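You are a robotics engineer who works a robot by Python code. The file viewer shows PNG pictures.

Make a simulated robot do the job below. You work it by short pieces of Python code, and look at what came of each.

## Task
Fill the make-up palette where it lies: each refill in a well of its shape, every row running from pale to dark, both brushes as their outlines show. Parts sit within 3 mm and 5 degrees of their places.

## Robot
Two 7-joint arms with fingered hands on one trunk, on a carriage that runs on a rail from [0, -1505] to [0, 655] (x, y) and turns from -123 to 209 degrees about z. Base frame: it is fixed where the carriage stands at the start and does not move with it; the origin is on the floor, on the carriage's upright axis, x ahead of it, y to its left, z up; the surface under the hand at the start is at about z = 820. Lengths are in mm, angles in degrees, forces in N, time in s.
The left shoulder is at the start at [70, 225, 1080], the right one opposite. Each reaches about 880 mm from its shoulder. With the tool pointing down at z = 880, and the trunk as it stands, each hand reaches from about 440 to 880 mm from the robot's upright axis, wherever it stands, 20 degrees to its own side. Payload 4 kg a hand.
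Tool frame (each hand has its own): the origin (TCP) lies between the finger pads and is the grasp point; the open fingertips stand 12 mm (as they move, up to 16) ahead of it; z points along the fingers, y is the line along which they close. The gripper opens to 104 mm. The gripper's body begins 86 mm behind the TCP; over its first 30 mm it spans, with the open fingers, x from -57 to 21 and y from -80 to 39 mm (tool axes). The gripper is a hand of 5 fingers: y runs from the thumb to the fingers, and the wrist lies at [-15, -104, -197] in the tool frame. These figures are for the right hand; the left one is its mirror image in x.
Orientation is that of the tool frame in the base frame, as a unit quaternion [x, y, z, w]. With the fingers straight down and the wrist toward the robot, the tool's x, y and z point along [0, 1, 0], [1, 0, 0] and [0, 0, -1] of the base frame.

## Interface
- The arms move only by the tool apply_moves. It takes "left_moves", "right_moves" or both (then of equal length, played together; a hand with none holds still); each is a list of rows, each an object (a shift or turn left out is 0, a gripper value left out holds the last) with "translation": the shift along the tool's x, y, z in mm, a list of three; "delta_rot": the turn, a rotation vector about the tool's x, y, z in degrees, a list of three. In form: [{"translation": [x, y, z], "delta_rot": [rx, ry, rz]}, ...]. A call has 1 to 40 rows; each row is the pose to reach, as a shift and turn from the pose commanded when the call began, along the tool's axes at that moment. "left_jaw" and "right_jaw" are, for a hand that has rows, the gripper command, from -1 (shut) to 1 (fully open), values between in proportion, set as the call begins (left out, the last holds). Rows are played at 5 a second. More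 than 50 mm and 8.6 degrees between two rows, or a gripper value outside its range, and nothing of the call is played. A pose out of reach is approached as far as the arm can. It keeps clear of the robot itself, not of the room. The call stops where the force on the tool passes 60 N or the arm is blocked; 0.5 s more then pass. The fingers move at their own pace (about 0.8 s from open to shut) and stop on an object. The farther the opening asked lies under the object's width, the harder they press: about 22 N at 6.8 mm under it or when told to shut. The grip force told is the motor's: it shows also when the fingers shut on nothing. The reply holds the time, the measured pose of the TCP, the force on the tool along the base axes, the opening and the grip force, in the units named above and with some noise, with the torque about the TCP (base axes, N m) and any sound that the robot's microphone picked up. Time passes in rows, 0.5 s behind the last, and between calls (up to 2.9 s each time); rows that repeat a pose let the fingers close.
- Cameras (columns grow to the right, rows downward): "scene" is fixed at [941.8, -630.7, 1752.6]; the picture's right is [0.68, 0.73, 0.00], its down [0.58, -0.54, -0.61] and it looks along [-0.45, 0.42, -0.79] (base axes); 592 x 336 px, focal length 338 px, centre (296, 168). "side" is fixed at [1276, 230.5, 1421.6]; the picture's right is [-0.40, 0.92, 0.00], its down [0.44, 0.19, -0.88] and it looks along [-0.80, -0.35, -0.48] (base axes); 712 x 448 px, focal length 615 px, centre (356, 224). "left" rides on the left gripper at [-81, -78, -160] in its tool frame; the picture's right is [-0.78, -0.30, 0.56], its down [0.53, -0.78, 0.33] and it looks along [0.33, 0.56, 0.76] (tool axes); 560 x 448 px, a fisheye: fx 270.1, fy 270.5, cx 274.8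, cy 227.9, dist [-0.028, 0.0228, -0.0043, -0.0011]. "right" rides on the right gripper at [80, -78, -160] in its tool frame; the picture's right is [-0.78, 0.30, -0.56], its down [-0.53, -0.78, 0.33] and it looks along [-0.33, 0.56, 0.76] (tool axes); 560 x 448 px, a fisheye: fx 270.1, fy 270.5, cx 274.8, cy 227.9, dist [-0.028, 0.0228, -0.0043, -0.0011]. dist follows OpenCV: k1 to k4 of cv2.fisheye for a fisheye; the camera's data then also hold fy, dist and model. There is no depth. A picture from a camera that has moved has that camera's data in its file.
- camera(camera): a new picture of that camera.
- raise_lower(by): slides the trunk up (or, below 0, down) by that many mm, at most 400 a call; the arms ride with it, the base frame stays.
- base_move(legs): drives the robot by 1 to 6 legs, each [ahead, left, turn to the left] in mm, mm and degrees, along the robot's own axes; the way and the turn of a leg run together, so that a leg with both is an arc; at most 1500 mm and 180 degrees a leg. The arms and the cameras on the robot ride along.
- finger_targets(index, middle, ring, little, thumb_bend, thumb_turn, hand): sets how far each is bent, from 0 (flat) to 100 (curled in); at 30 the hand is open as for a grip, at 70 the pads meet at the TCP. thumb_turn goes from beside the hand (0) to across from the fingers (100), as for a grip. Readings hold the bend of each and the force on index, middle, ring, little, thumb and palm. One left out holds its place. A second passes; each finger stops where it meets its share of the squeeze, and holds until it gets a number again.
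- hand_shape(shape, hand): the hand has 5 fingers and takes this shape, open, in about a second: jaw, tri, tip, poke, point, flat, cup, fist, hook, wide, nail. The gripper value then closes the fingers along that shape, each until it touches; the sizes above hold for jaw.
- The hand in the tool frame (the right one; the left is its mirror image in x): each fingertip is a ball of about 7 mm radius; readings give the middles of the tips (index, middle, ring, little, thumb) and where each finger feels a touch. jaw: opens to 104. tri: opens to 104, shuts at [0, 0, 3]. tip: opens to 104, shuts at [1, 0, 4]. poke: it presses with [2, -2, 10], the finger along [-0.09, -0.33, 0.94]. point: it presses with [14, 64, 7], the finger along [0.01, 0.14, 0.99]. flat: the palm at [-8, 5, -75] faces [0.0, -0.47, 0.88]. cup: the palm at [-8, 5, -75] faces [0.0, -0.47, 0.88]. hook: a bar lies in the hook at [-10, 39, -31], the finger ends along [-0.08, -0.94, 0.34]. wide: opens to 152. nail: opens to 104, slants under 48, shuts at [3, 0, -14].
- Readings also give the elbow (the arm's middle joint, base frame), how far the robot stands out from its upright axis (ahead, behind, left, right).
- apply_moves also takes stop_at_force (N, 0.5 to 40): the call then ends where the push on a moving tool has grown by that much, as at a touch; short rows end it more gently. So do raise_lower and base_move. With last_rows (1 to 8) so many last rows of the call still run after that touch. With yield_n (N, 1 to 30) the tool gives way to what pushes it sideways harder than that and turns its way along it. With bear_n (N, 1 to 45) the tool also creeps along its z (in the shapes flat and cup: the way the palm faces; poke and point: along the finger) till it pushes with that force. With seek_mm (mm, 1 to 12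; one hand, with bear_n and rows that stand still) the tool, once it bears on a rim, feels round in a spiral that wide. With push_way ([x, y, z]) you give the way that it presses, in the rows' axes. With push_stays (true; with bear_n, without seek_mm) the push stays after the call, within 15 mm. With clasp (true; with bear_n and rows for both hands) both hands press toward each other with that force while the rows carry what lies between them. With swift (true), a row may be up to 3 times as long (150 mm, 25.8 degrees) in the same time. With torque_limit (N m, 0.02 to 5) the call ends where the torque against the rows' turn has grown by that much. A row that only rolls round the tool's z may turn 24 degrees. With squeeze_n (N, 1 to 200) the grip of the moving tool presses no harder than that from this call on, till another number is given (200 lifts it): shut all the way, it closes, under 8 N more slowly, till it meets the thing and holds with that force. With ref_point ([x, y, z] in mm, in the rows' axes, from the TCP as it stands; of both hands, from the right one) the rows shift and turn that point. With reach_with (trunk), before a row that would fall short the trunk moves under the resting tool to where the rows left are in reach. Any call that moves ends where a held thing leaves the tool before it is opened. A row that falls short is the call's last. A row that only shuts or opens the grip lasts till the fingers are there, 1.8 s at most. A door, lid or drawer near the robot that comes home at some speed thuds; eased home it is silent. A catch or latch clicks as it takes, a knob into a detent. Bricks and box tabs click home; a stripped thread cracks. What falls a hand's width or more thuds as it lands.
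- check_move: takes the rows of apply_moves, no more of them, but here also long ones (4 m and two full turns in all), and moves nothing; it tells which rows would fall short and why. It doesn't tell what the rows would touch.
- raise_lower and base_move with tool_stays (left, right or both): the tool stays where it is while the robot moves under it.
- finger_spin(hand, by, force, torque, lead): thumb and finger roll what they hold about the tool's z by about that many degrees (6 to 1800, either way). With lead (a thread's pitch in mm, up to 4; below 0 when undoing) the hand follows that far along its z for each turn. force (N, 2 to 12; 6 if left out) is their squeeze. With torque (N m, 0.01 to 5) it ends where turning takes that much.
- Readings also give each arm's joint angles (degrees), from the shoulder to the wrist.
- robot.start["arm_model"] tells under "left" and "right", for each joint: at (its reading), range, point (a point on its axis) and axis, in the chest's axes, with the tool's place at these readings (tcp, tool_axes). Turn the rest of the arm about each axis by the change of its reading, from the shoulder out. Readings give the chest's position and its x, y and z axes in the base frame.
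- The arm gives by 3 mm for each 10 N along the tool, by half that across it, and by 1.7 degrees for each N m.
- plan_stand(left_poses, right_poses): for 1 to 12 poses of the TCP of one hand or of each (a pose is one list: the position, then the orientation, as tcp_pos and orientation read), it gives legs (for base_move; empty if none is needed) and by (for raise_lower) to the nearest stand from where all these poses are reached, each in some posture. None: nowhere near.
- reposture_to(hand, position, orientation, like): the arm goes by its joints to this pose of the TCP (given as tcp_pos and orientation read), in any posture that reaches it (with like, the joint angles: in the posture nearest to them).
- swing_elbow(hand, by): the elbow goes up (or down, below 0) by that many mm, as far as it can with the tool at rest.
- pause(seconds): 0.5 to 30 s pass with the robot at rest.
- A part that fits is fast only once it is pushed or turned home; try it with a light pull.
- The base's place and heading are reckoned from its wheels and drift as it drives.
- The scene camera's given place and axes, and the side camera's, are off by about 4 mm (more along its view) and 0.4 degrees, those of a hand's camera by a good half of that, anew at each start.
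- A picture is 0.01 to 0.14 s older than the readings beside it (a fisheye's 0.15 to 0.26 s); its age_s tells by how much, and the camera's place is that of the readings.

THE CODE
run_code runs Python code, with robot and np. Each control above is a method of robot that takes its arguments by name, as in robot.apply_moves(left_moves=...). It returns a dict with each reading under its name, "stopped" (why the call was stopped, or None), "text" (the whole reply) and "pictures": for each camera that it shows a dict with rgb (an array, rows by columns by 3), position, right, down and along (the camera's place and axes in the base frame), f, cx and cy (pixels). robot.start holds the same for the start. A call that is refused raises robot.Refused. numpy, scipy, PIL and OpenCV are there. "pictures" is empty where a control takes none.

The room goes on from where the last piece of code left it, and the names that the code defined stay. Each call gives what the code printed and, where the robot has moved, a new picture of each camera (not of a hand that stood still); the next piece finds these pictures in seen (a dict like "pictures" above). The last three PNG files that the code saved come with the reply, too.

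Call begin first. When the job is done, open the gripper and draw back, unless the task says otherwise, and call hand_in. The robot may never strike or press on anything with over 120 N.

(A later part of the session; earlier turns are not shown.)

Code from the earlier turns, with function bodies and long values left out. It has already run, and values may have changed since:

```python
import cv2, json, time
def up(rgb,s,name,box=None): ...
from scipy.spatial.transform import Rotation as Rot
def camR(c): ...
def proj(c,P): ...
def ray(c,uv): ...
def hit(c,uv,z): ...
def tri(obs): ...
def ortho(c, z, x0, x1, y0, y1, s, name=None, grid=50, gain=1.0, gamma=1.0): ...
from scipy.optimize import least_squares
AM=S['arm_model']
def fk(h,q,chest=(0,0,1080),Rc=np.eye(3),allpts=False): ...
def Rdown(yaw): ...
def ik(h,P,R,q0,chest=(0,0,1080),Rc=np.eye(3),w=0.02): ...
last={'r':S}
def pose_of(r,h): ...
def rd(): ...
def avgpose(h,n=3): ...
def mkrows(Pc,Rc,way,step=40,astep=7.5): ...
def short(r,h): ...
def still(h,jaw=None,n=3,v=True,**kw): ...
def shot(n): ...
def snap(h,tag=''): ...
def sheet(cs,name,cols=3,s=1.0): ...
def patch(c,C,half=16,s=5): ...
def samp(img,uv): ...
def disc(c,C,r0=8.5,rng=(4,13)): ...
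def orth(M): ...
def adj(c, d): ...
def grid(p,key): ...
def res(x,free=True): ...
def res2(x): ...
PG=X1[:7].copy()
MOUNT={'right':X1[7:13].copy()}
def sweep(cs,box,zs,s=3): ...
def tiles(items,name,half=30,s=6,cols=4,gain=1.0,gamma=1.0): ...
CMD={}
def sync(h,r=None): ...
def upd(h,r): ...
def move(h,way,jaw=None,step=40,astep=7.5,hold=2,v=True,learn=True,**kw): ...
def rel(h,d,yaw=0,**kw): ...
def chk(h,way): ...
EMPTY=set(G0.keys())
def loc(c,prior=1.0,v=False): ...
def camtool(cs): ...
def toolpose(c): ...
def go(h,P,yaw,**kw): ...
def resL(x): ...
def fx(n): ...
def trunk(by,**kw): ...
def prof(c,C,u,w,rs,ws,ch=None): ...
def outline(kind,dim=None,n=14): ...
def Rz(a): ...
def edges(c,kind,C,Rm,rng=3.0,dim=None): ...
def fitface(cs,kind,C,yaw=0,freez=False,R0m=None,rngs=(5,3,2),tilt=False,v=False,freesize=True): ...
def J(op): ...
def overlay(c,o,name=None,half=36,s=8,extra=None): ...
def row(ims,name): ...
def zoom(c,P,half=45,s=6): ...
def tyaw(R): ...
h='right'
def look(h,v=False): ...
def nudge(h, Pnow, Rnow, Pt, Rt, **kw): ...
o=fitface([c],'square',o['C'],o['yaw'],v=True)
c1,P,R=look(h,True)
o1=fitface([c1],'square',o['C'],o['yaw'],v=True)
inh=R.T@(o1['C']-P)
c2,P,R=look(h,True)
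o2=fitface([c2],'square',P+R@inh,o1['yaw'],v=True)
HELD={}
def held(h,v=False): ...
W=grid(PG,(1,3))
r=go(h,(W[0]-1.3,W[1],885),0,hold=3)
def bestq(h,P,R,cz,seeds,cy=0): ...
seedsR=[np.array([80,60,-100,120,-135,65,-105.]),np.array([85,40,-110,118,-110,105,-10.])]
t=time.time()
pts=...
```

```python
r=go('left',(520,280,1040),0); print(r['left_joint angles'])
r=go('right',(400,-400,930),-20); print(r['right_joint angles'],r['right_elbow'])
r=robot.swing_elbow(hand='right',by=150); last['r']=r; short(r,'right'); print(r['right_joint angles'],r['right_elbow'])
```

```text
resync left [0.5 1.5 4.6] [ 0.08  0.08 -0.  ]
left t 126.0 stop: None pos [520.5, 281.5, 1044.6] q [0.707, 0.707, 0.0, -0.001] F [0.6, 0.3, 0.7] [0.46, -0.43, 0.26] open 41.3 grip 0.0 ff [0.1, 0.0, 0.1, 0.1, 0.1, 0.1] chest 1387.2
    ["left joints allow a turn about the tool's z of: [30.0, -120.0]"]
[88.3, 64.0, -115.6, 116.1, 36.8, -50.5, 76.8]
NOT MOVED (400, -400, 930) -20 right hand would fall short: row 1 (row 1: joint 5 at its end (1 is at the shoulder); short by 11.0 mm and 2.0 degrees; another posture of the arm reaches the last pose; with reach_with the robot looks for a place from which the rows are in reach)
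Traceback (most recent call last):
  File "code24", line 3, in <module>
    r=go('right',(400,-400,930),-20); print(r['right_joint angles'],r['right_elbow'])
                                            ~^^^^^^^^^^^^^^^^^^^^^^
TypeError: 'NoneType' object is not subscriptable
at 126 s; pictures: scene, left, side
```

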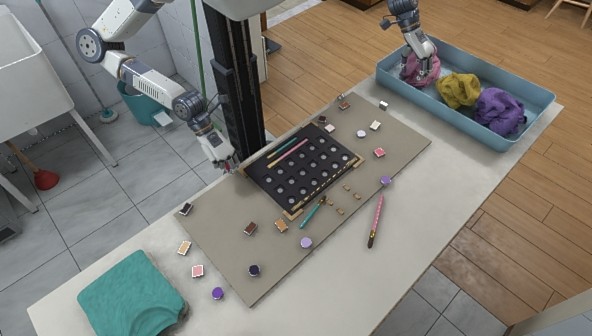

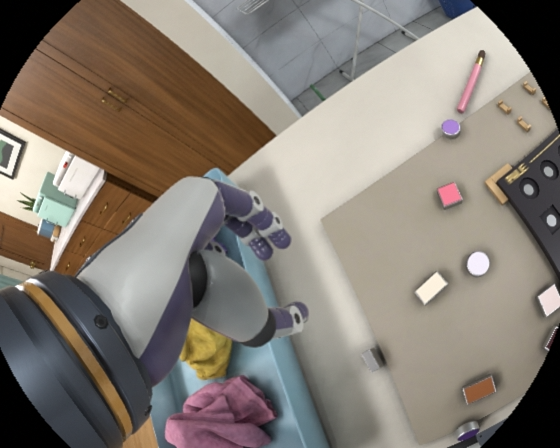

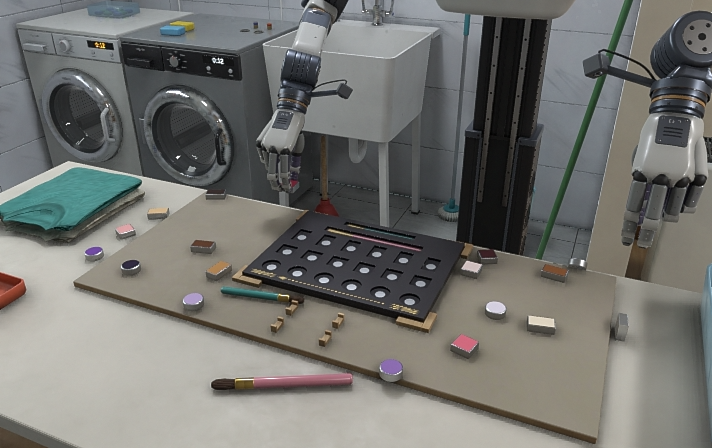

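```python
r=go('right',(310,-350,930),0); print(r and (r['right_joint angles'],r['right_elbow']))
r=robot.swing_elbow(hand='right',by=170); last['r']=r; short(r,'right'); print(r['right_joint angles'],r['right_elbow'])
print(chk('right',[((420,-380,930),Rdown(0)),((462,-160,885),Rdown(0))]))
```

```text
right t 126.8 stop: None pos [309.9, -349.0, 929.0] q [0.705, 0.709, 0.0, 0.001] F [1.2, 1.3, -0.3] [-0.1, -0.2, 0.51] open 25.5 grip 7.1 ff [3.0, 3.1, 0.0, 0.0, 6.2, 0.1] chest 1388.7
    ["right joints allow a turn about the tool's z of: [10.0, -70.0]"]
([-45.2, 41.4, 9.5, 128.0, -159.3, 45.9, -154.9], [-95.7, -452.0, 1194.1])
right t 127.5 stop: None pos [310.1, -349.3, 928.5] q [0.708, 0.706, -0.001, 0.0] F [-0.2, 0.0, 0.0] None open 25.5 grip 6.9 ff [3.0, 3.2, 0.0, 0.0, 6.3, 0.0] chest 1387.1
    ['right hand out of reach, approached as far as the arm can: row 1']
[-46.6, 49.1, 6.0, 128.0, -164.4, 43.5, -142.9] [-78.6, -482.6, 1221.3]
right hand would fall short: row 2 (row 2: joint 5 at its end (1 is at the shoulder); short by 134.0 mm and 0.0 degrees; another posture of the arm reaches the last pose; with reach_with the robot looks for a place from which the rows are in reach)
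at 128 s; pictures: scene, right, side
```

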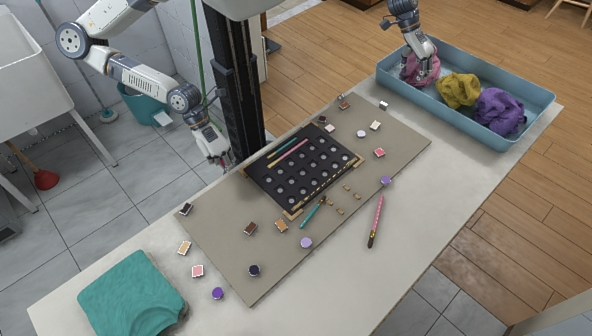

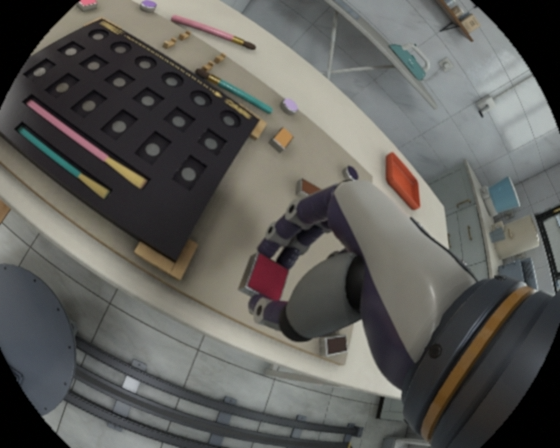

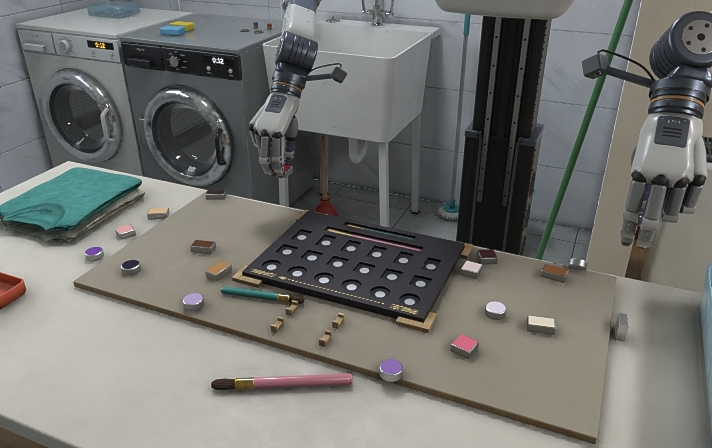

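```python
sync('right')
r=go('right',(430,-400,930),0); print(r and (r['right_joint angles'],r['right_elbow']))
if r:
    r=trunk(-150,tool_stays='both'); print(r['right_joint angles'],r['right_elbow'],r['left_joint angles'],r['right_opening'])
    print(chk('right',[((462,-160,885),Rdown(0))]))
```

```text
right t 129.0 stop: None pos [429.9, -399.8, 930.1] q [0.705, 0.709, 0.003, 0.0] F [-0.1, 0.2, -0.6] [0.45, -0.06, -0.22] open 26.2 grip 7.0 ff [3.8, 2.8, 0.1, 0.1, 6.7, 0.0] chest 1385.6
    ["right joints allow a turn about the tool's z of: [20.0, -20.0]"]
([-18.3, 58.3, -7.1, 109.9, -146.5, 43.4, -149.9], [31.2, -511.2, 1209.4])
trunk [0.4, 0.7, 1239.8] None [521.2, 281.7, 1044.6] [431.1, -398.7, 931.1]
[-30.2, 71.6, 18.0, 125.3, -130.2, 56.2, -146.0] [36.8, -549.8, 1143.0] [106.6, 68.9, -109.0, 122.4, 60.9, -63.4, 61.9] 25.9
every row is in reach
at 132 s; pictures: scene, right, side
```

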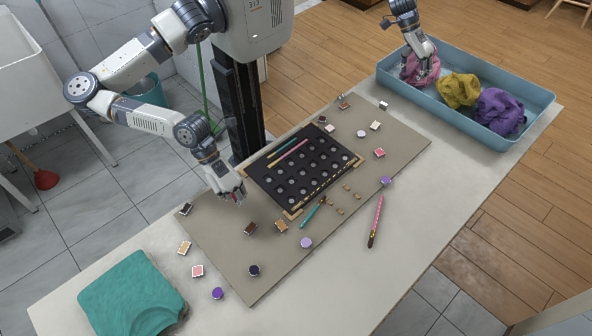

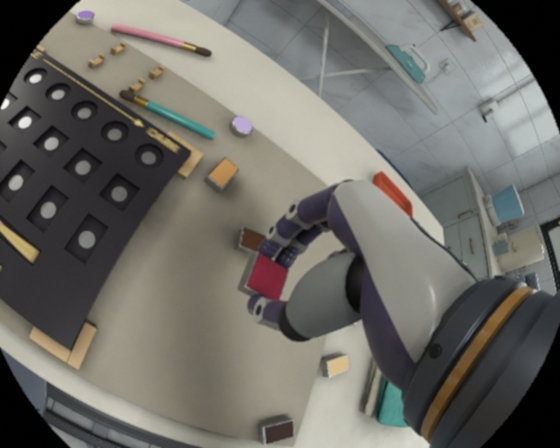

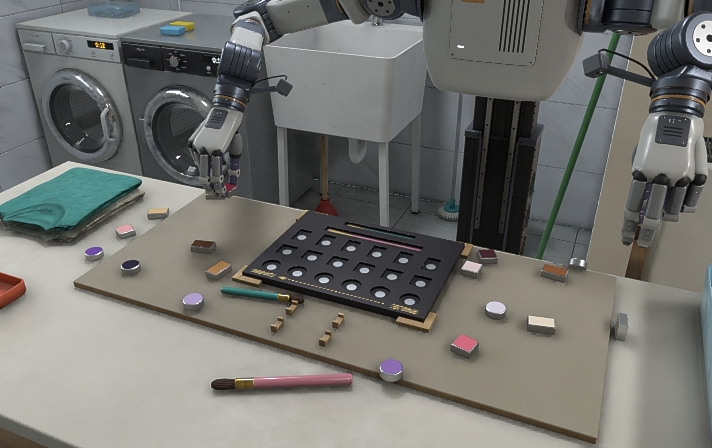

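```python
r=go(h,(W[0]-1.3,W[1],890),0,hold=3); print(r['right_joint angles'],r['right_elbow'])
def servo(h,W,ztop,wyaw,n=4,tol=0.3,step=8):
    for i in range(n):
        o=held(h); kind=HELD[h]['kind']
        e=np.array([W[0],W[1],ztop])-o['C']
        per={'square':90,'rect':180}.get(kind); dy=0 if per is None else (wyaw-o['yaw']+per/2)%per-per/2
        print('  servo err',e,'dyaw %.1f'%dy,'discs',o['c']['n'],'rms %.2f'%o['rms'],'inh',HELD[h]['inh'])
        if (np.hypot(*e[:2])<tol and abs(e[2])<1.2 and abs(dy)<0.6) or i==n-1: break
        Rt=Rdown(tyaw(o['Rt'])+dy); Pt=np.array([W[0],W[1],ztop])-Rt@HELD[h]['inh']
        nudge(h,o['P'],o['Rt'],Pt,Rt,step=step,hold=2,v=False)
    return o
o=servo(h,W,865,PG[3],n=5)
s_=fx('side'); 
row([overlay(o['c'],o),zoom(o['c'],o['P'],48),zoom(s_,o['C'],32,9)],'a.png')
```

```text
right t 134.1 stop: None pos [461.4, -163.8, 889.2] q [0.708, 0.706, -0.003, 0.0] F [-0.2, -0.2, 0.3] [-0.25, -0.05, -0.28] open 25.9 grip 6.9 ff [3.5, 2.7, 0.0, 0.1, 6.2, 0.1] chest 1236.1
    ["right joints allow a turn about the tool's z of: [40.0, -50.0]"]
[22.3, 39.5, -42.8, 127.5, -163.8, 88.8, -126.5] [183.2, -433.1, 989.7]
  servo err [ -0.38   3.01 -23.76] dyaw 0.0 discs 12 rms 0.17 inh [-0.33  0.91  0.38]
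  servo err [ 0.01 -1.05 -0.49] dyaw -0.4 discs 12 rms 0.17 inh [-0.33  0.89  0.38]
  servo err [ 0.7  -0.3   0.68] dyaw -0.2 discs 12 rms 0.18 inh [-0.33  0.85  0.38]
  servo err [ 0.24 -0.23 -0.49] dyaw -0.3 discs 12 rms 0.16 inh [-0.56  0.96  0.38]
  servo err [0.08 0.02 0.45] dyaw -0.0 discs 12 rms 0.13 inh [-0.57  0.97  0.38]
at 137 s; pictures: scene, right, side, a.png
```

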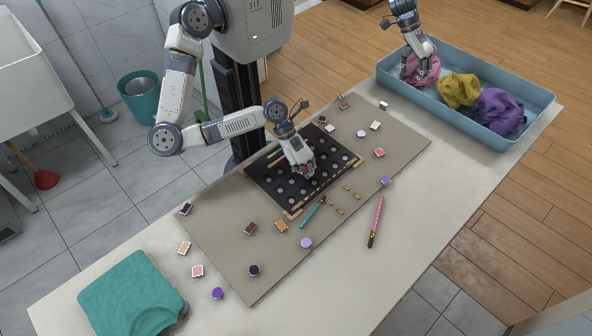

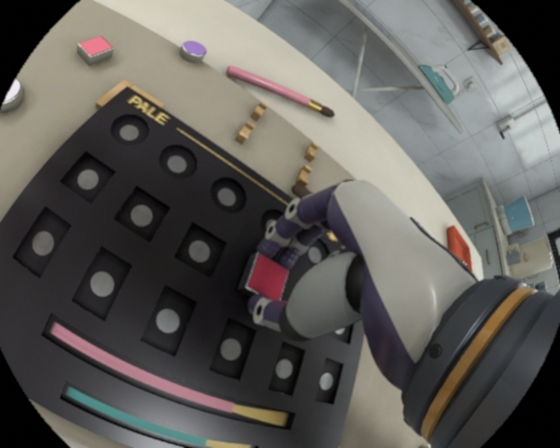

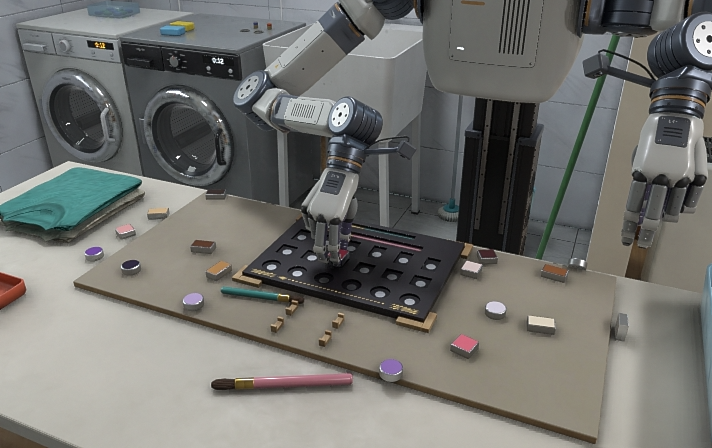

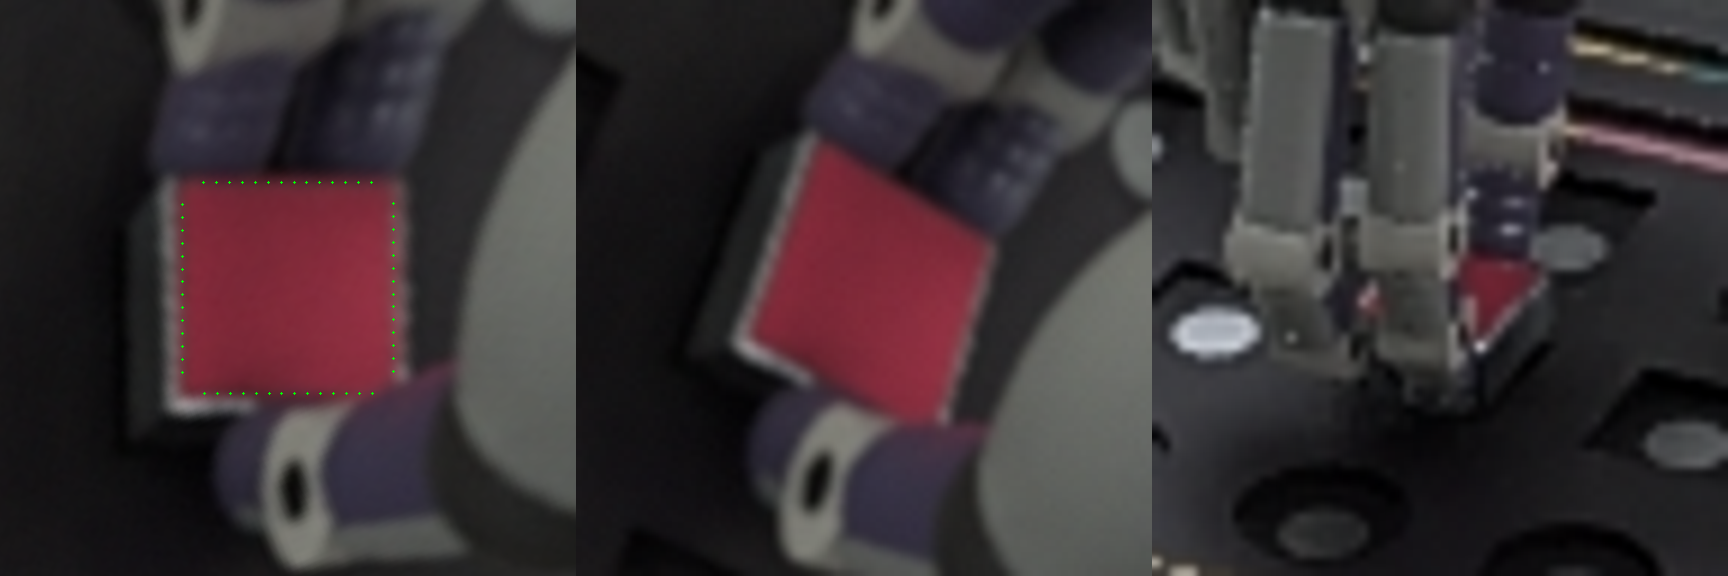

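```python
r=rel(h,(0,0,-7),step=0.7,hold=0,stop_at_force=2); print(r['right_fingertips'])
r=rd(); short(r,h)
o=held(h,True); print(o['P'])
s_=fx('side'); 
row([overlay(o['c'],o),zoom(o['c'],o['P'],48),zoom(s_,o['C'],32,9)],'a.png')
```

```text
right t 139.9 stop: stopped in row 10 (right hand): the force on the tool changed by as much as was asked; the commanded pose now lies on the row's line, as far along as the tool got pos [461.2, -160.8, 858.6] q [0.714, 0.7, -0.003, 0.0] F [0.3, -0.7, 0.1] None open 25.8 grip 7.3 ff [3.2, 2.9, 0.1, 0.0, 6.4, 0.0] chest 1237.5
    ["right joints allow a turn about the tool's z of: [300.0, -50.0]", "stopped in row 10 (right hand): the force on the tool changed by as much as was asked; the commanded pose now lies on the row's line, as far along as the tool got"]
[[8.3, 20.5, 3.6], [-8.7, 21.9, 4.0], [-25.0, -5.8, -64.6], [-37.2, -5.8, -70.1], [-0.6, -20.4, 3.1]]
right t 140.5 stop: None pos [461.2, -160.8, 858.6] q [0.714, 0.7, -0.003, 0.0] F [-0.3, 0.6, 1.0] [0.26, -0.14, 0.26] open 25.8 grip 6.5 ff [3.3, 2.8, 0.0, 0.0, 6.5, 0.1] chest 1237.6
 held [ 463.09 -160.77  858.78] yaw -0.4 inh [-0.41  0.81  0.38] dyaw 0.8 grow 0.37 rms 0.17 [56] discs 12
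[ 462.29 -160.34  859.16]
at 141 s; pictures: scene, right, side, a.png
```

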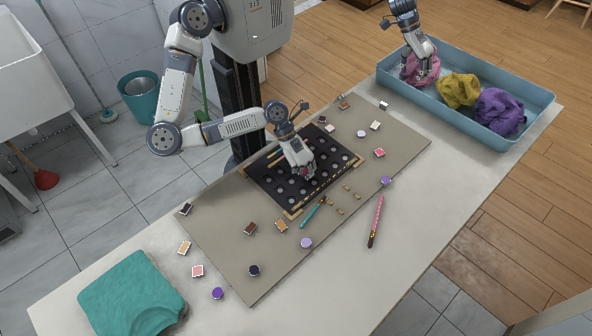

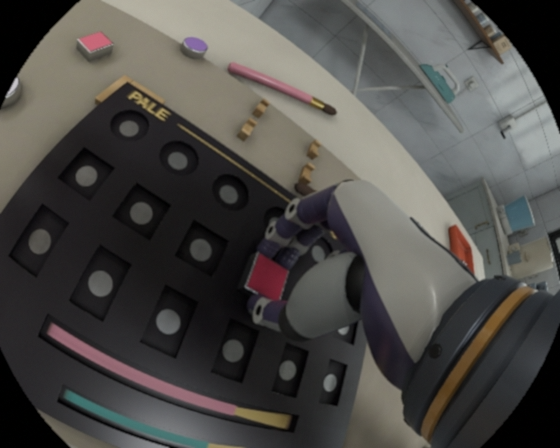

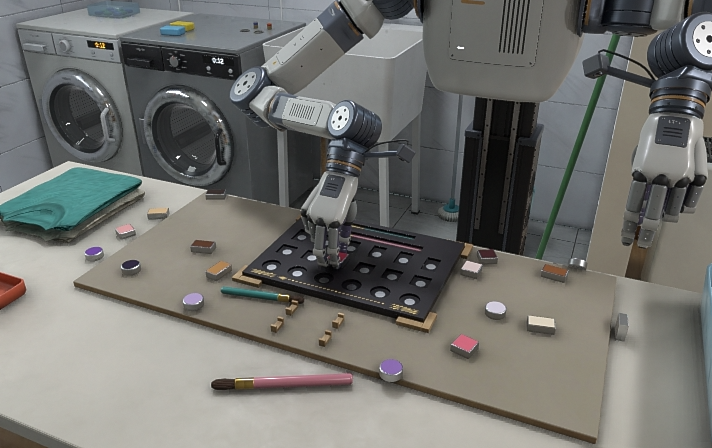

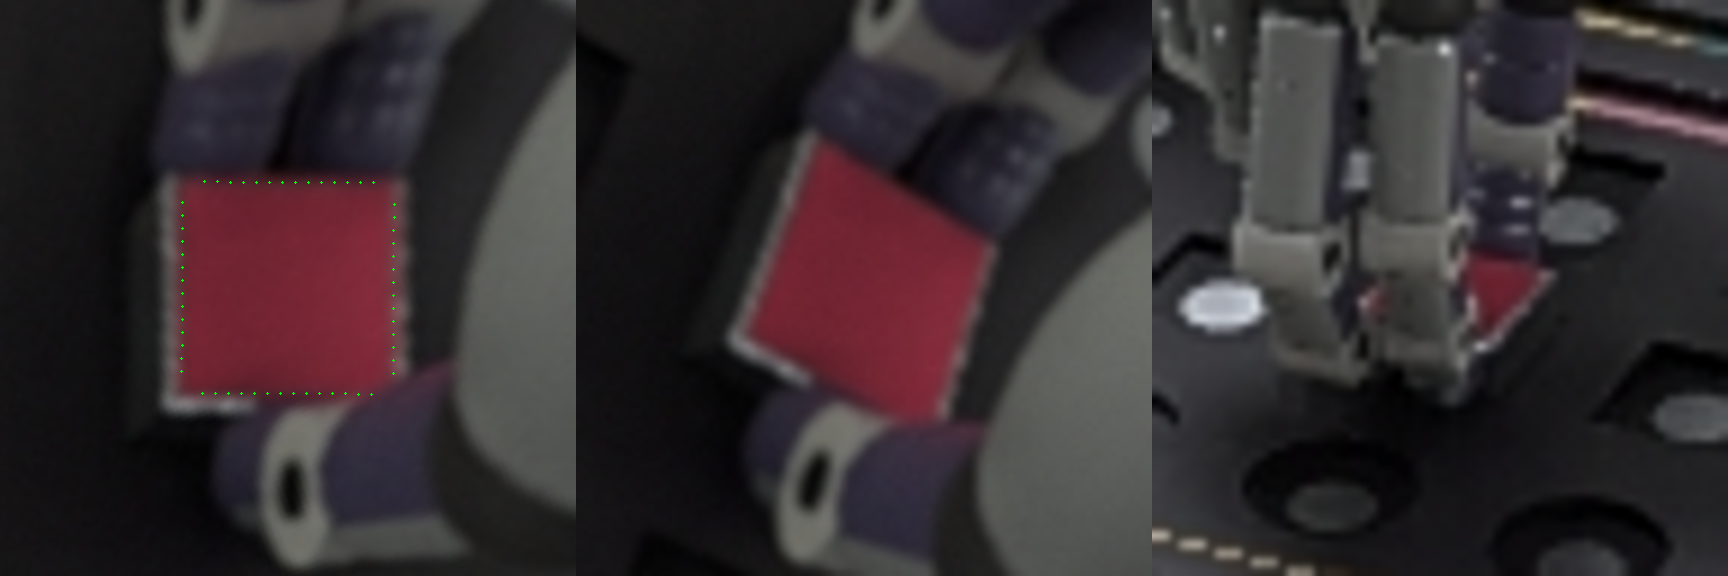

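```python
r=still(h,J(35),n=4); 
c,P,R=look(h); o3=fitface([c],'square',(W[0],W[1],857),0,v=True)
EMPTY.discard((1,3))
r=rel(h,(0,0,30),step=6,hold=2)
c2,P,R=look(h)
r=robot.swing_elbow(hand='right',by=170); last['r']=r; print(r['right_joint angles'],r['right_elbow'],r['stopped']); sync(h)
r=go(h,(480,-260,910),-10,hold=3); print(r['right_joint angles'],r['right_elbow'])
c3,P,R=look(h); s_=fx('side')
o3=fitface([c2,c3,s_],'square',(W[0],W[1],857),0,v=True,freez=True,tilt=True); print(o3['C']-W)
row([overlay(c3,o3),zoom(c2,o3['C'],48),zoom(s_,o3['C'],32,9)],'a.png')
```

```text
right t 142.1 stop: None pos [461.2, -160.8, 858.6] q [0.714, 0.7, -0.003, 0.0] F [0.0, -0.5, 0.1] [-0.05, 0.02, 0.36] open 33.6 grip 0.0 ff [0.0, 0.0, 0.0, 0.1, 0.2, 0.0] chest 1237.6
    ["right joints allow a turn about the tool's z of: [300.0, -50.0]"]
square [ 462.44 -160.27  857.  ] yaw 0.5 grow 0.28 rms 0.12 [56] 
right t 143.8 stop: None pos [463.2, -160.9, 888.4] q [0.714, 0.7, -0.003, 0.0] F [0.5, -0.5, 0.2] [0.03, 0.29, -0.06] open 35.0 grip 0.0 ff [0.1, 0.0, 0.0, 0.0, 0.0, 0.0] chest 1237.6
    ["right joints allow a turn about the tool's z of: [40.0, -50.0]"]
[83.4, 48.4, -114.3, 127.2, -151.3, 71.2, -81.7] [309.6, -464.2, 1204.8] None
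right t 147.0 stop: None pos [479.3, -260.2, 911.1] q [0.765, 0.644, 0.002, -0.002] F [-0.2, -0.9, 0.5] [0.29, -0.23, 0.17] open 35.0 grip 0.1 ff [0.1, 0.0, 0.0, 0.0, 0.1, 0.1] chest 1238.5
    ["right joints allow a turn about the tool's z of: [300.0, -50.0]"]
[88.5, 64.0, -115.3, 126.7, -147.3, 65.0, -88.0] [234.2, -524.2, 1227.3]
square [ 462.48 -160.54  856.69] yaw 0.8 grow 0.32 rms 0.50 [54, 56, 54] [0.34 0.14]
[ 0.12 -0.19 13.2 ]
at 147 s; pictures: scene, right, side, a.png
```

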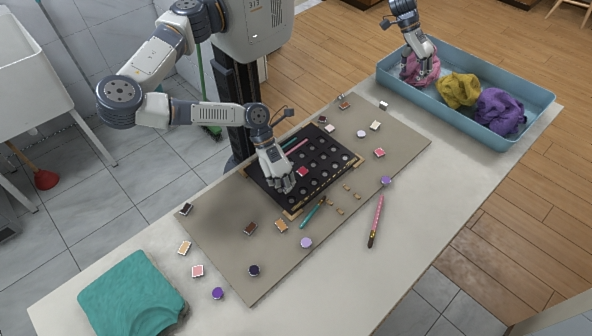

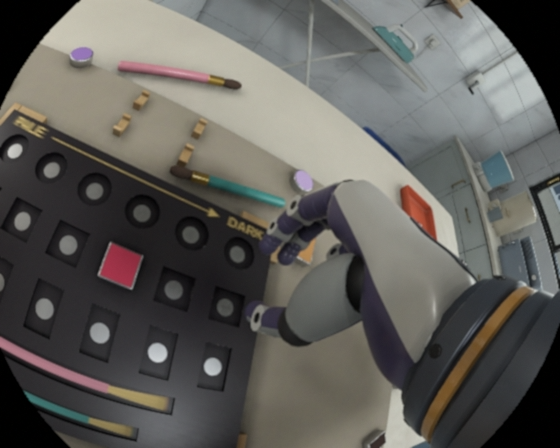

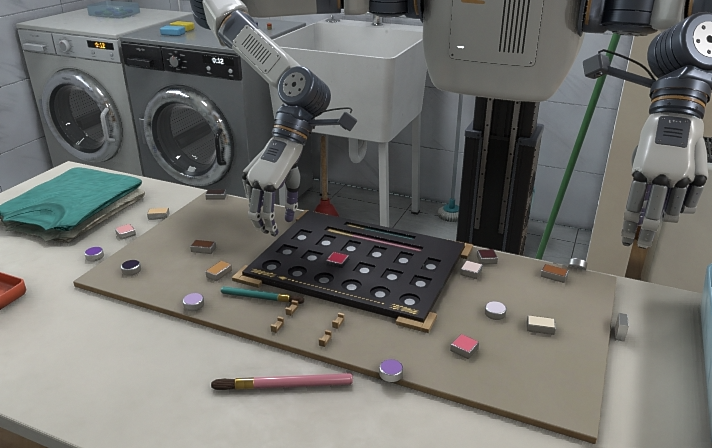

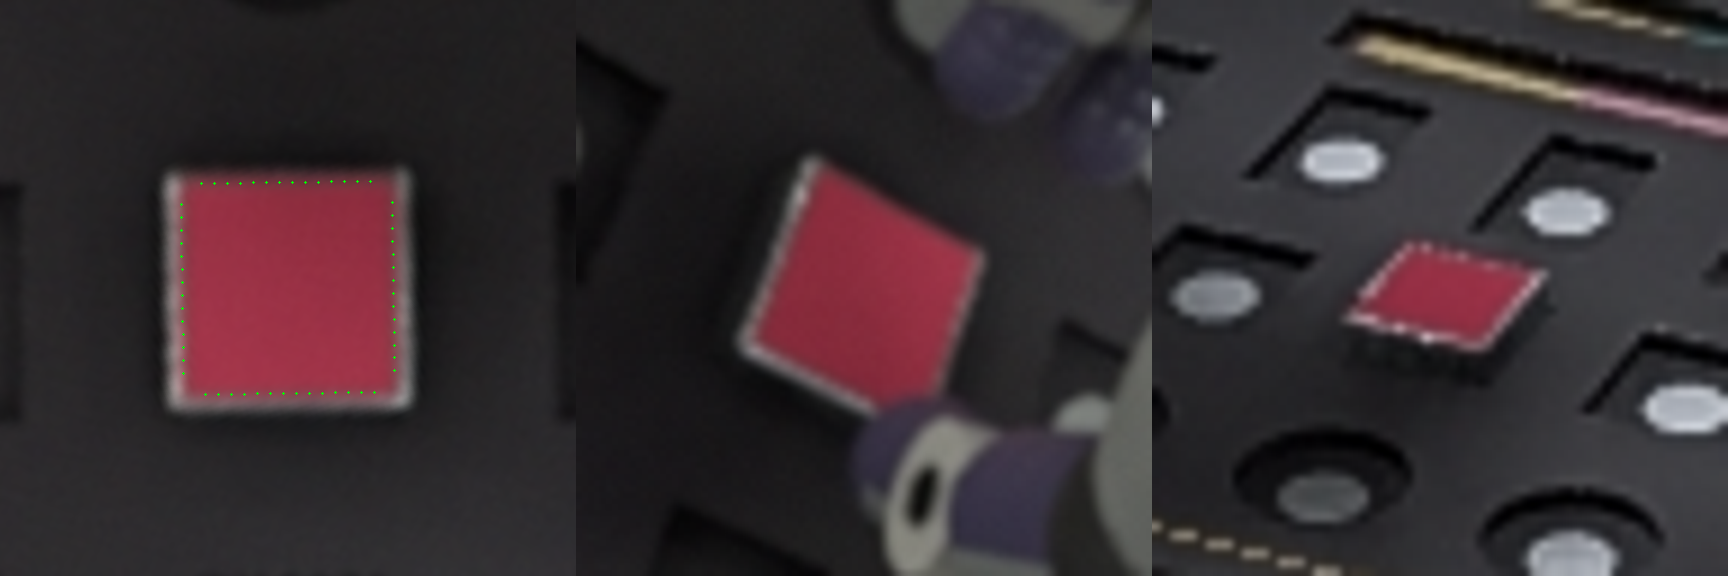

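```python
WID={'square':28.5,'round':30.5,'rect':22.5}
PLACED={(1,3):o3}
def near(a,ref,per): return ref+(a-ref+per/2)%per-per/2
def gyaw(kind,oyaw,ty):
    if kind=='round': return ty
    return near(oyaw,ty,90) if kind=='square' else near(oyaw+90,ty,180)
def hover(h,kind,C,oyaw,ty,extra=12,via=None,dz=28):
    C=np.array(C,float); ty=gyaw(kind,oyaw,ty); P,R=CMD[h]
    way=[]
    if P[2]<884: way.append(((P[0],P[1],890),R))
    way+=(via or [])+[((C[0],C[1],895),Rdown(ty)),((C[0],C[1],C[2]+dz),Rdown(ty))]
    t=chk(h,way+[((C[0],C[1],C[2]),Rdown(ty))])
    if not t.startswith('every'): raise Exception(t)
    r=move(h,way[:-1],jaw=J(WID[kind]+extra),v=False,hold=1)
    r=move(h,way[-1:],v=False,hold=3,step=15)
    c,P,R=look(h); o=fitface([c],kind,C,oyaw,v=True,rngs=(6,3,2)); o['c']=c;o['P']=P;o['Rt']=R
    print(' hover',P,'tyaw %.1f'%tyaw(R),'discs',c['n'],r[h+'_joint angles'])
    assert o['rms']<0.7 and o['n'][0]>30
    return o
def descend(h,o,touch=False,yoff=1.0,dz=0.5):
    kind=o['kind']; ty=gyaw(kind,o['yaw'],round(tyaw(o['Rt']))); Rt=Rdown(ty); off=Rt@np.array([0,yoff,0])
    nudge(h,o['P'],o['Rt'],o['C']-off+[0,0,13],Rt,step=8,v=False)
    c,P,R=look(h); o=fitface([c],kind,o['C'],o['yaw'])
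    r=nudge(h,P,R,o['C']-off+[0,0,dz if not touch else 3],Rt,step=4,stop_at_force=2.5,v=False)
    if touch:
        r=rel(h,(0,0,-9),step=0.8,hold=0,stop_at_force=2,v=False); c,P,R=look(h); print(' touch at',P,r[h+'_tcp_pos'])
        o['C'][2]=P[2]+2.4; rel(h,(0,0,2.8),step=2,v=False,learn=False)
    for i in range(3):
        c,P,R=look(h); o=fitface([c],kind,o['C'],o['yaw'],rngs=(4,2,1.5)); l=R.T@(o['C']-P); print(' around',l,'dyaw %.1f'%(gyaw(kind,o['yaw'],tyaw(R))-tyaw(R)),'discs',c['n'],'rms %.2f'%o['rms'])
        if abs(l[0])<1.0 and abs(l[1]-yoff)<1.3 and abs(l[2]-dz)<0.8 or i==2: break
        nudge(h,P,R,o['C']-off+[0,0,dz],Rt,step=2,stop_at_force=2.5,v=False)
    o['c']=c;o['P']=P;o['Rt']=R
    return o
def grip(h,o,sq=7):
    kind=o['kind']; r=still(h,-1,n=8,squeeze_n=sq,v=False); print(' grip',r[h+'_opening'],r[h+'_finger forces'],r[h+'_ft_force'])
    c,P,R=look(h); o1=fitface([c],kind,o['C'],o['yaw'],rngs=(4,2,1.5))
    inh=R.T@(o1['C']-P); l0=o['Rt'].T@(o['C']-o['P']); inh[2]=(inh[2]+l0[2])/2
    HELD[h]=dict(kind=kind,inh=inh,dyaw=o1['yaw']-tyaw(R))
    rel(h,(0,0,16),step=8,hold=0,v=False); P,R=CMD[h]; r=move(h,[((P[0],P[1],895),R)],v=False,step=20)
    o2=held(h,True); print(' lifted',r[h+'_opening'],r[h+'_finger forces'])
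    row([overlay(o['c'],o),overlay(c,o1),overlay(o2['c'],o2)],'pick.png')
    assert r[h+'_opening']>WID[kind]-6 and o2['rms']<0.7
    return o2
o=hover('right','square',(500.8,-598.3,834.7),-30,-30)
o=descend('right',o,touch=True)
o=grip('right',o)
```

```text
square [ 499.45 -598.83  834.7 ] yaw -29.2 grow 0.32 rms 0.19 [56] 
 hover [ 499.95 -598.96  860.75] tyaw -30.1 discs 0 [80.9, 83.1, -111.9, 87.3, -127.9, 33.2, -117.9]
right t 155.6 stop: stopped in row 11 (right hand): the force on the tool changed by as much as was asked; the commanded pose now lies on the row's line, as far along as the tool got pos [498.6, -598.6, 831.4] q [0.863, 0.505, 0.001, -0.001] F [-0.1, -0.3, 0.0] None open 40.9 grip 0.1 ff [0.1, 0.1, 0.0, 0.0, 0.2, 0.1] chest 1238.5
    ["right joints allow a turn about the tool's z of: [140.0, -10.0]", "stopped in row 11 (right hand): the force on the tool changed by as much as was asked; the commanded pose now lies on the row's line, as far along as the tool got"]
 touch at [ 498.6  -597.77  831.95] [498.6, -598.6, 831.4]
 around [-0.09  1.59 -0.09] dyaw -0.3 discs 0 rms 0.15
 grip 24.8 [3.2, 3.4, 0.1, 0.0, 6.4, 0.0] [-0.6, 0.5, 0.1]
 held [ 500.61 -595.54  896.45] yaw -28.8 inh [ 0.16 -0.58 -0.08] dyaw 0.4 grow 0.40 rms 0.23 [56] discs 0
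 lifted 24.7 [3.1, 3.4, 0.1, 0.1, 6.6, 0.1]
at 161 s; pictures: scene, right, side, pick.png
```

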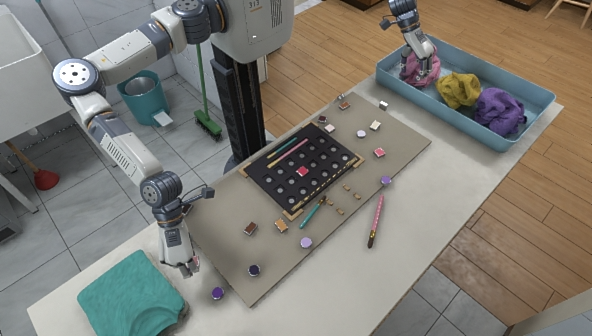

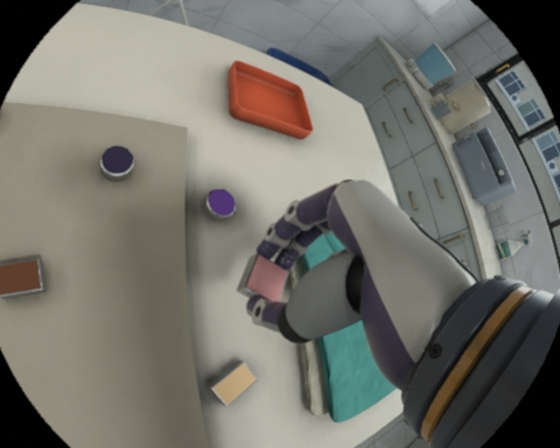

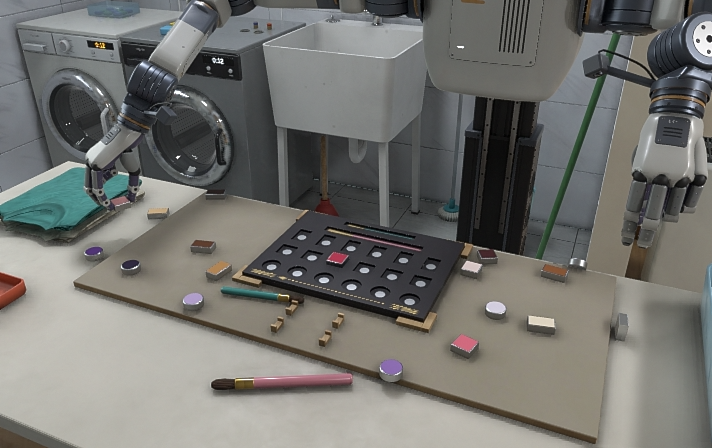

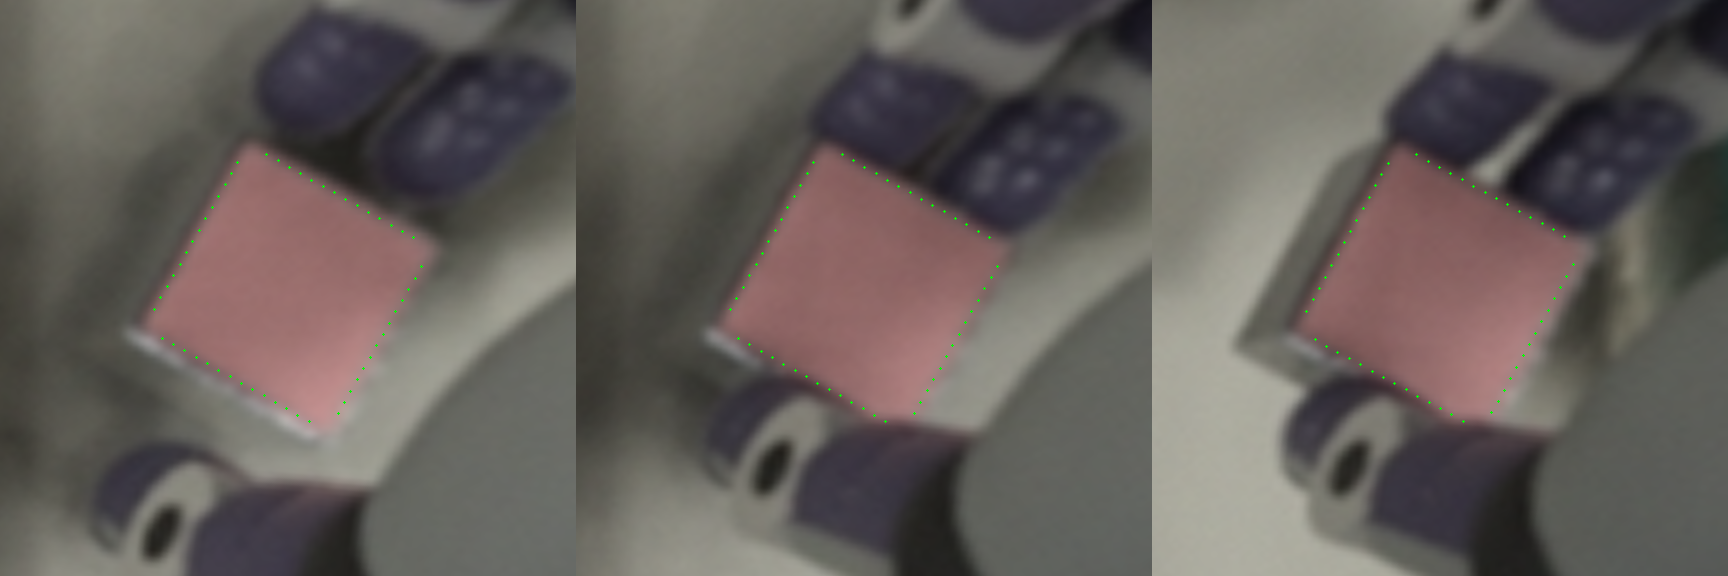

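```python
ZSEAT=856.7
def carry(h,key,ty,via=None):
    W=grid(PG,key); Rt=Rdown(ty); T=W-Rt@HELD[h]['inh']
    way=(via or [])+[((T[0],T[1],895),Rt),((T[0],T[1],875),Rt)]
    t=chk(h,way+[((T[0],T[1],857),Rt)])
    if not t.startswith('every'): raise Exception(t)
    move(h,way[:-1],v=False,hold=1); r=move(h,way[-1:],v=False,hold=3,step=12); print(' over',key,r[h+'_joint angles'],r[h+'_opening'])
def insert(h,key,tries=3,bias=(0,0)):
    W=grid(PG,key)+[bias[0],bias[1],0]
    for k in range(tries):
        o=servo(h,W,864.3,PG[3],n=6,tol=0.35)
        r=rel(h,(0,0,ZSEAT+0.3-o['C'][2]),step=0.7,hold=1,stop_at_force=2,v=False,learn=False)
        o=held(h,True)
        if o['C'][2]<859.9: return o,True
        print(' not in; err',o['C']-W,r[h+'_ft_force'],r[h+'_finger forces'])
        if k<tries-1: rel(h,(0,0,3),step=2,v=False,learn=False)
    return o,False
def release(h,key,op=6):
    kind=HELD[h]['kind']; W=grid(PG,key)
    r=still(h,J(WID[kind]+op),n=4,v=False); EMPTY.discard(key)
    c,P,R=look(h); print(' released',r[h+'_opening'],r[h+'_finger forces'],r[h+'_ft_force'])
    rel(h,(0,0,14),step=4,hold=0,v=False,learn=False); P,R=CMD[h]; move(h,[((P[0],P[1],895),R)],v=False,step=15,hold=3)
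    c2,P,R=look(h); s_=fx('side')
    o=fitface([c,c2],kind,(W[0],W[1],ZSEAT),PG[3],rngs=(3,2,1.5)); print(' seat',key,'off',(o['C']-W)[:2],'yaw %.1f'%o['yaw'],'rms %.2f'%o['rms'],o['n'])
    PLACED[key]=o; HELD[h]=None
    row([overlay(c2,o),zoom(c2,o['C'],48),zoom(s_,o['C'],32,9)],'place.png')
def place(h,key,ty,via=None):
    carry(h,key,ty,via); o,ok=insert(h,key)
    if ok: release(h,key)
    else: row([overlay(o['c'],o),zoom(fx('side'),o['C'],32,9)],'place.png')
    return ok
def short(r,h):
    print(h,'t',r['time_s'],'stop:',r['stopped'] and r['stopped'][:70],'pos',r[h+'_tcp_pos'],'F',r[h+'_ft_force'],r.get(h+'_mean force'),'open',r[h+'_opening'],'grip',r[h+'_grasp_force'],'ff',r[h+'_finger forces'])
    ex=[l for l in r['text'].split('\n') if not any(l.startswith(p) for p in ['left_','right_','time_s','trunk travel','robot x','stands out','chest ','stopped in']) and 'joints allow' not in l]
    if ex: print('   ',ex)
place('right',(1,1),0)
```

```text
over (1, 1) [74.5, 31.4, -106.0, 120.3, -151.4, 81.5, -79.4] 24.3
  servo err [ 2.05  0.19 -9.43] dyaw -0.5 discs 8 rms 0.25 inh [ 0.05 -0.2  -0.08]
  servo err [ 0.48 -0.05  0.09] dyaw 0.5 discs 7 rms 0.20 inh [ 0.06 -0.28 -0.08]
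  servo err [ 0.82  0.08 -0.18] dyaw -0.4 discs 7 rms 0.24 inh [ 0.05 -0.3  -0.08]
  servo err [-0.62 -0.06 -0.16] dyaw 0.3 discs 6 rms 0.21 inh [ 0.1  -0.33 -0.08]
  servo err [0.03 0.6  0.05] dyaw 0.4 discs 7 rms 0.27 inh [ 0.07 -0.33 -0.08]
  servo err [-0.29 -0.87 -0.12] dyaw -0.5 discs 7 rms 0.23 inh [ 0.1  -0.23 -0.08]
right t 171.7 stop: stopped in row 11 (right hand): the force on the tool changed by as mu pos [461.6, -60.0, 859.8] F [0.2, -0.5, 0.9] None open 25.5 grip 7.2 ff [3.9, 2.7, 0.0, 0.1, 7.2, 0.0]
 held [461.74 -60.01 859.06] yaw 0.6 inh [-0.36 -0.42 -0.09] dyaw -0.1 grow 0.41 rms 0.21 [56] discs 7
 released 34.0 [0.1, 0.1, 0.0, 0.0, 0.2, 0.0] [0.0, -0.5, 1.0]
 seat (1, 1) off [-0.21  0.44] yaw 0.9 rms 0.26 [56, 52]
at 176 s; pictures: scene, right, side, place.png
```

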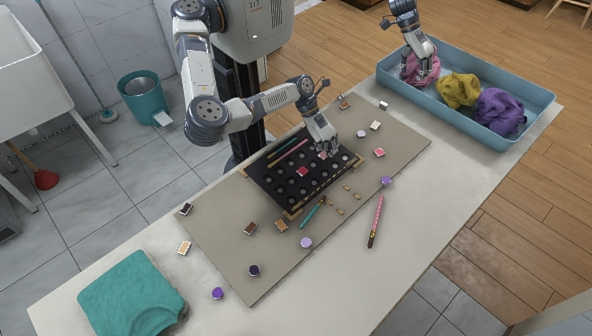

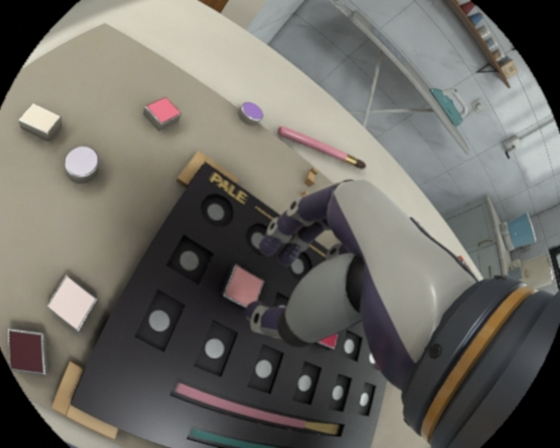

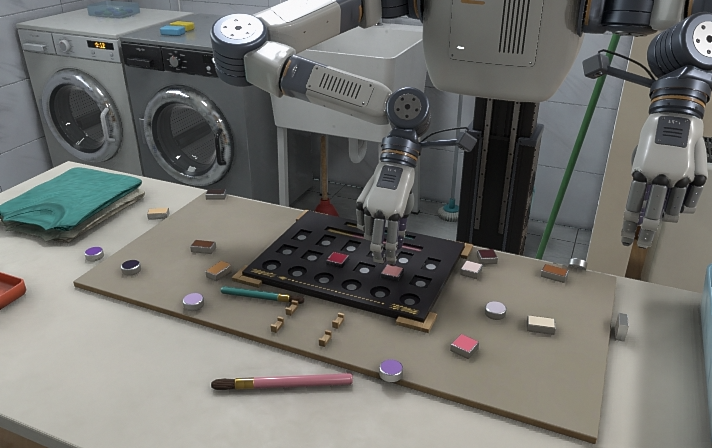

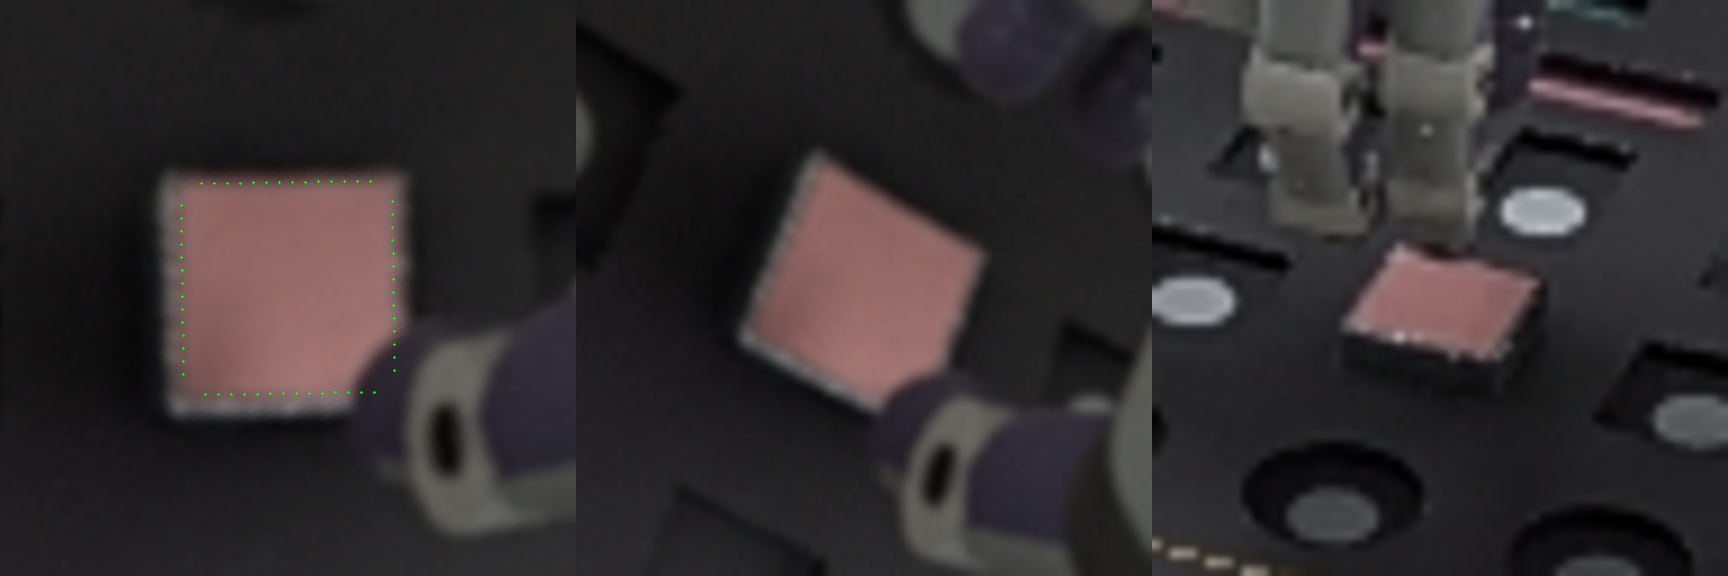

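```python
def loc(c,prior=1.0,v=False):
    c=adj(c,MOUNT[c['h']]); c['position']=c['position']+WOFF; Pw=[];U=[];Wt=[]
    for key in EMPTY:
        d=disc(c,grid(PG,key))
        if d and d['rms']<0.4 and abs(d['r']-8.35)<0.3: Pw.append(grid(PG,key));U.append(d['uv']);Wt.append(0.08)
    nd=len(Pw)
    if nd<7:
        for key,p in PLACED.items():
            uv=proj(c,p['C']); dd=p['C']-c['position']
            if not(25<uv[0]<535 and 25<uv[1]<423) or np.hypot(uv[0]-275,uv[1]-228)>275 or np.hypot(*dd[:2])>1.1*abs(dd[2]): continue
            try: o=fitface([c],p['kind'],p['C'],p['yaw'],rngs=(3.5,2))
            except Exception as e: continue
            if o['n'][0]>=50 and o['rms']<0.45 and abs(o['grow']-p['grow'])<0.5: Pw.append(p['C']);U.append(proj(c,o['C']));Wt.append(0.3)
    c['n']=(nd,len(Pw)-nd)
    if len(Pw)<1: return c
    Pw=np.array(Pw);U=np.array(U);Wt=np.array(Wt)[:,None]
    s=least_squares(lambda x:np.r_[((proj(adj(c,x),Pw)-U)/Wt).ravel(),x/np.array([.7,.7,.7,.07,.07,.07])/prior],np.zeros(6),loss='soft_l1')
    c2=adj(c,s.x); c2['rms']=np.sqrt(np.mean(s.fun[:-6]**2))
    if v: print('loc',c['n'],s.x,c2['rms'])
    return c2
WOFF=np.zeros(3)
o=hover('right','rect',(503.5,-412,846.4),-77.6,12)
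o=descend('right',o)
o=grip('right',o)
place('right',(2,4),-90)
```

```text
rect [ 503.47 -412.23  846.4 ] yaw -77.5 grow -0.10 rms 0.34 [55] 
 hover [ 502.88 -411.25  874.98] tyaw 12.3 discs (7, 0) [81.5, 80.2, -111.1, 104.2, -118.6, 27.4, -151.2]
 around [ 0.4   0.55 -0.07] dyaw 0.0 discs (7, 0) rms 0.20
 grip 18.8 [3.2, 3.7, 0.0, 0.0, 6.8, 0.1] [-0.7, -0.1, 0.5]
 held [ 503.09 -412.11  894.98] yaw -78.0 inh [ 0.43 -0.1  -0.  ] dyaw -90.6 grow -0.06 rms 0.27 [53] discs (7, 0)
 lifted 18.8 [3.1, 3.7, 0.1, 0.0, 6.8, 0.1]
 over (2, 4) [78.4, 34.9, -109.3, 115.9, -113.0, 108.7, -3.8] 19.4
  servo err [  0.96  -0.01 -10.35] dyaw 0.9 discs (9, 0) rms 0.23 inh [ 0.36 -1.12 -0.  ]
  servo err [-1.73  0.39 -1.04] dyaw 0.1 discs (9, 0) rms 0.28 inh [ 0.46 -1.11 -0.  ]
  servo err [-0.31 -0.29  0.28] dyaw 1.9 discs (9, 0) rms 0.25 inh [ 0.82 -0.73 -0.  ]
  servo err [0.41 0.16 0.98] dyaw -0.9 discs (9, 0) rms 0.21 inh [ 0.71 -0.99 -0.  ]
  servo err [-0.57 -0.23 -0.72] dyaw -0.0 discs (9, 0) rms 0.25 inh [ 0.8  -0.95 -0.  ]
  servo err [-0.23 -0.16  0.43] dyaw 0.1 discs (9, 0) rms 0.21 inh [ 0.8  -0.96 -0.  ]
right t 197.2 stop: stopped in row 9 (right hand): the force on the tool changed by as muc pos [405.3, -211.2, 859.2] F [-0.1, -0.5, 0.1] None open 19.5 grip 7.2 ff [2.6, 4.3, 0.0, 0.0, 6.7, 0.0]
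 held [ 406.25 -210.83  859.14] yaw -178.9 inh [ 0.47 -0.83 -0.  ] dyaw -90.9 grow -0.43 rms 0.31 [50] discs (9, 0)
 released 29.4 [0.0, 0.3, 0.1, 0.0, 0.0, 0.1] [0.5, 0.0, 1.1]
 seat (2, 4) off [ 0.11 -0.12] yaw 0.7 rms 0.24 [56, 46]
at 201 s; pictures: scene, right, side, pick.png, place.png
```

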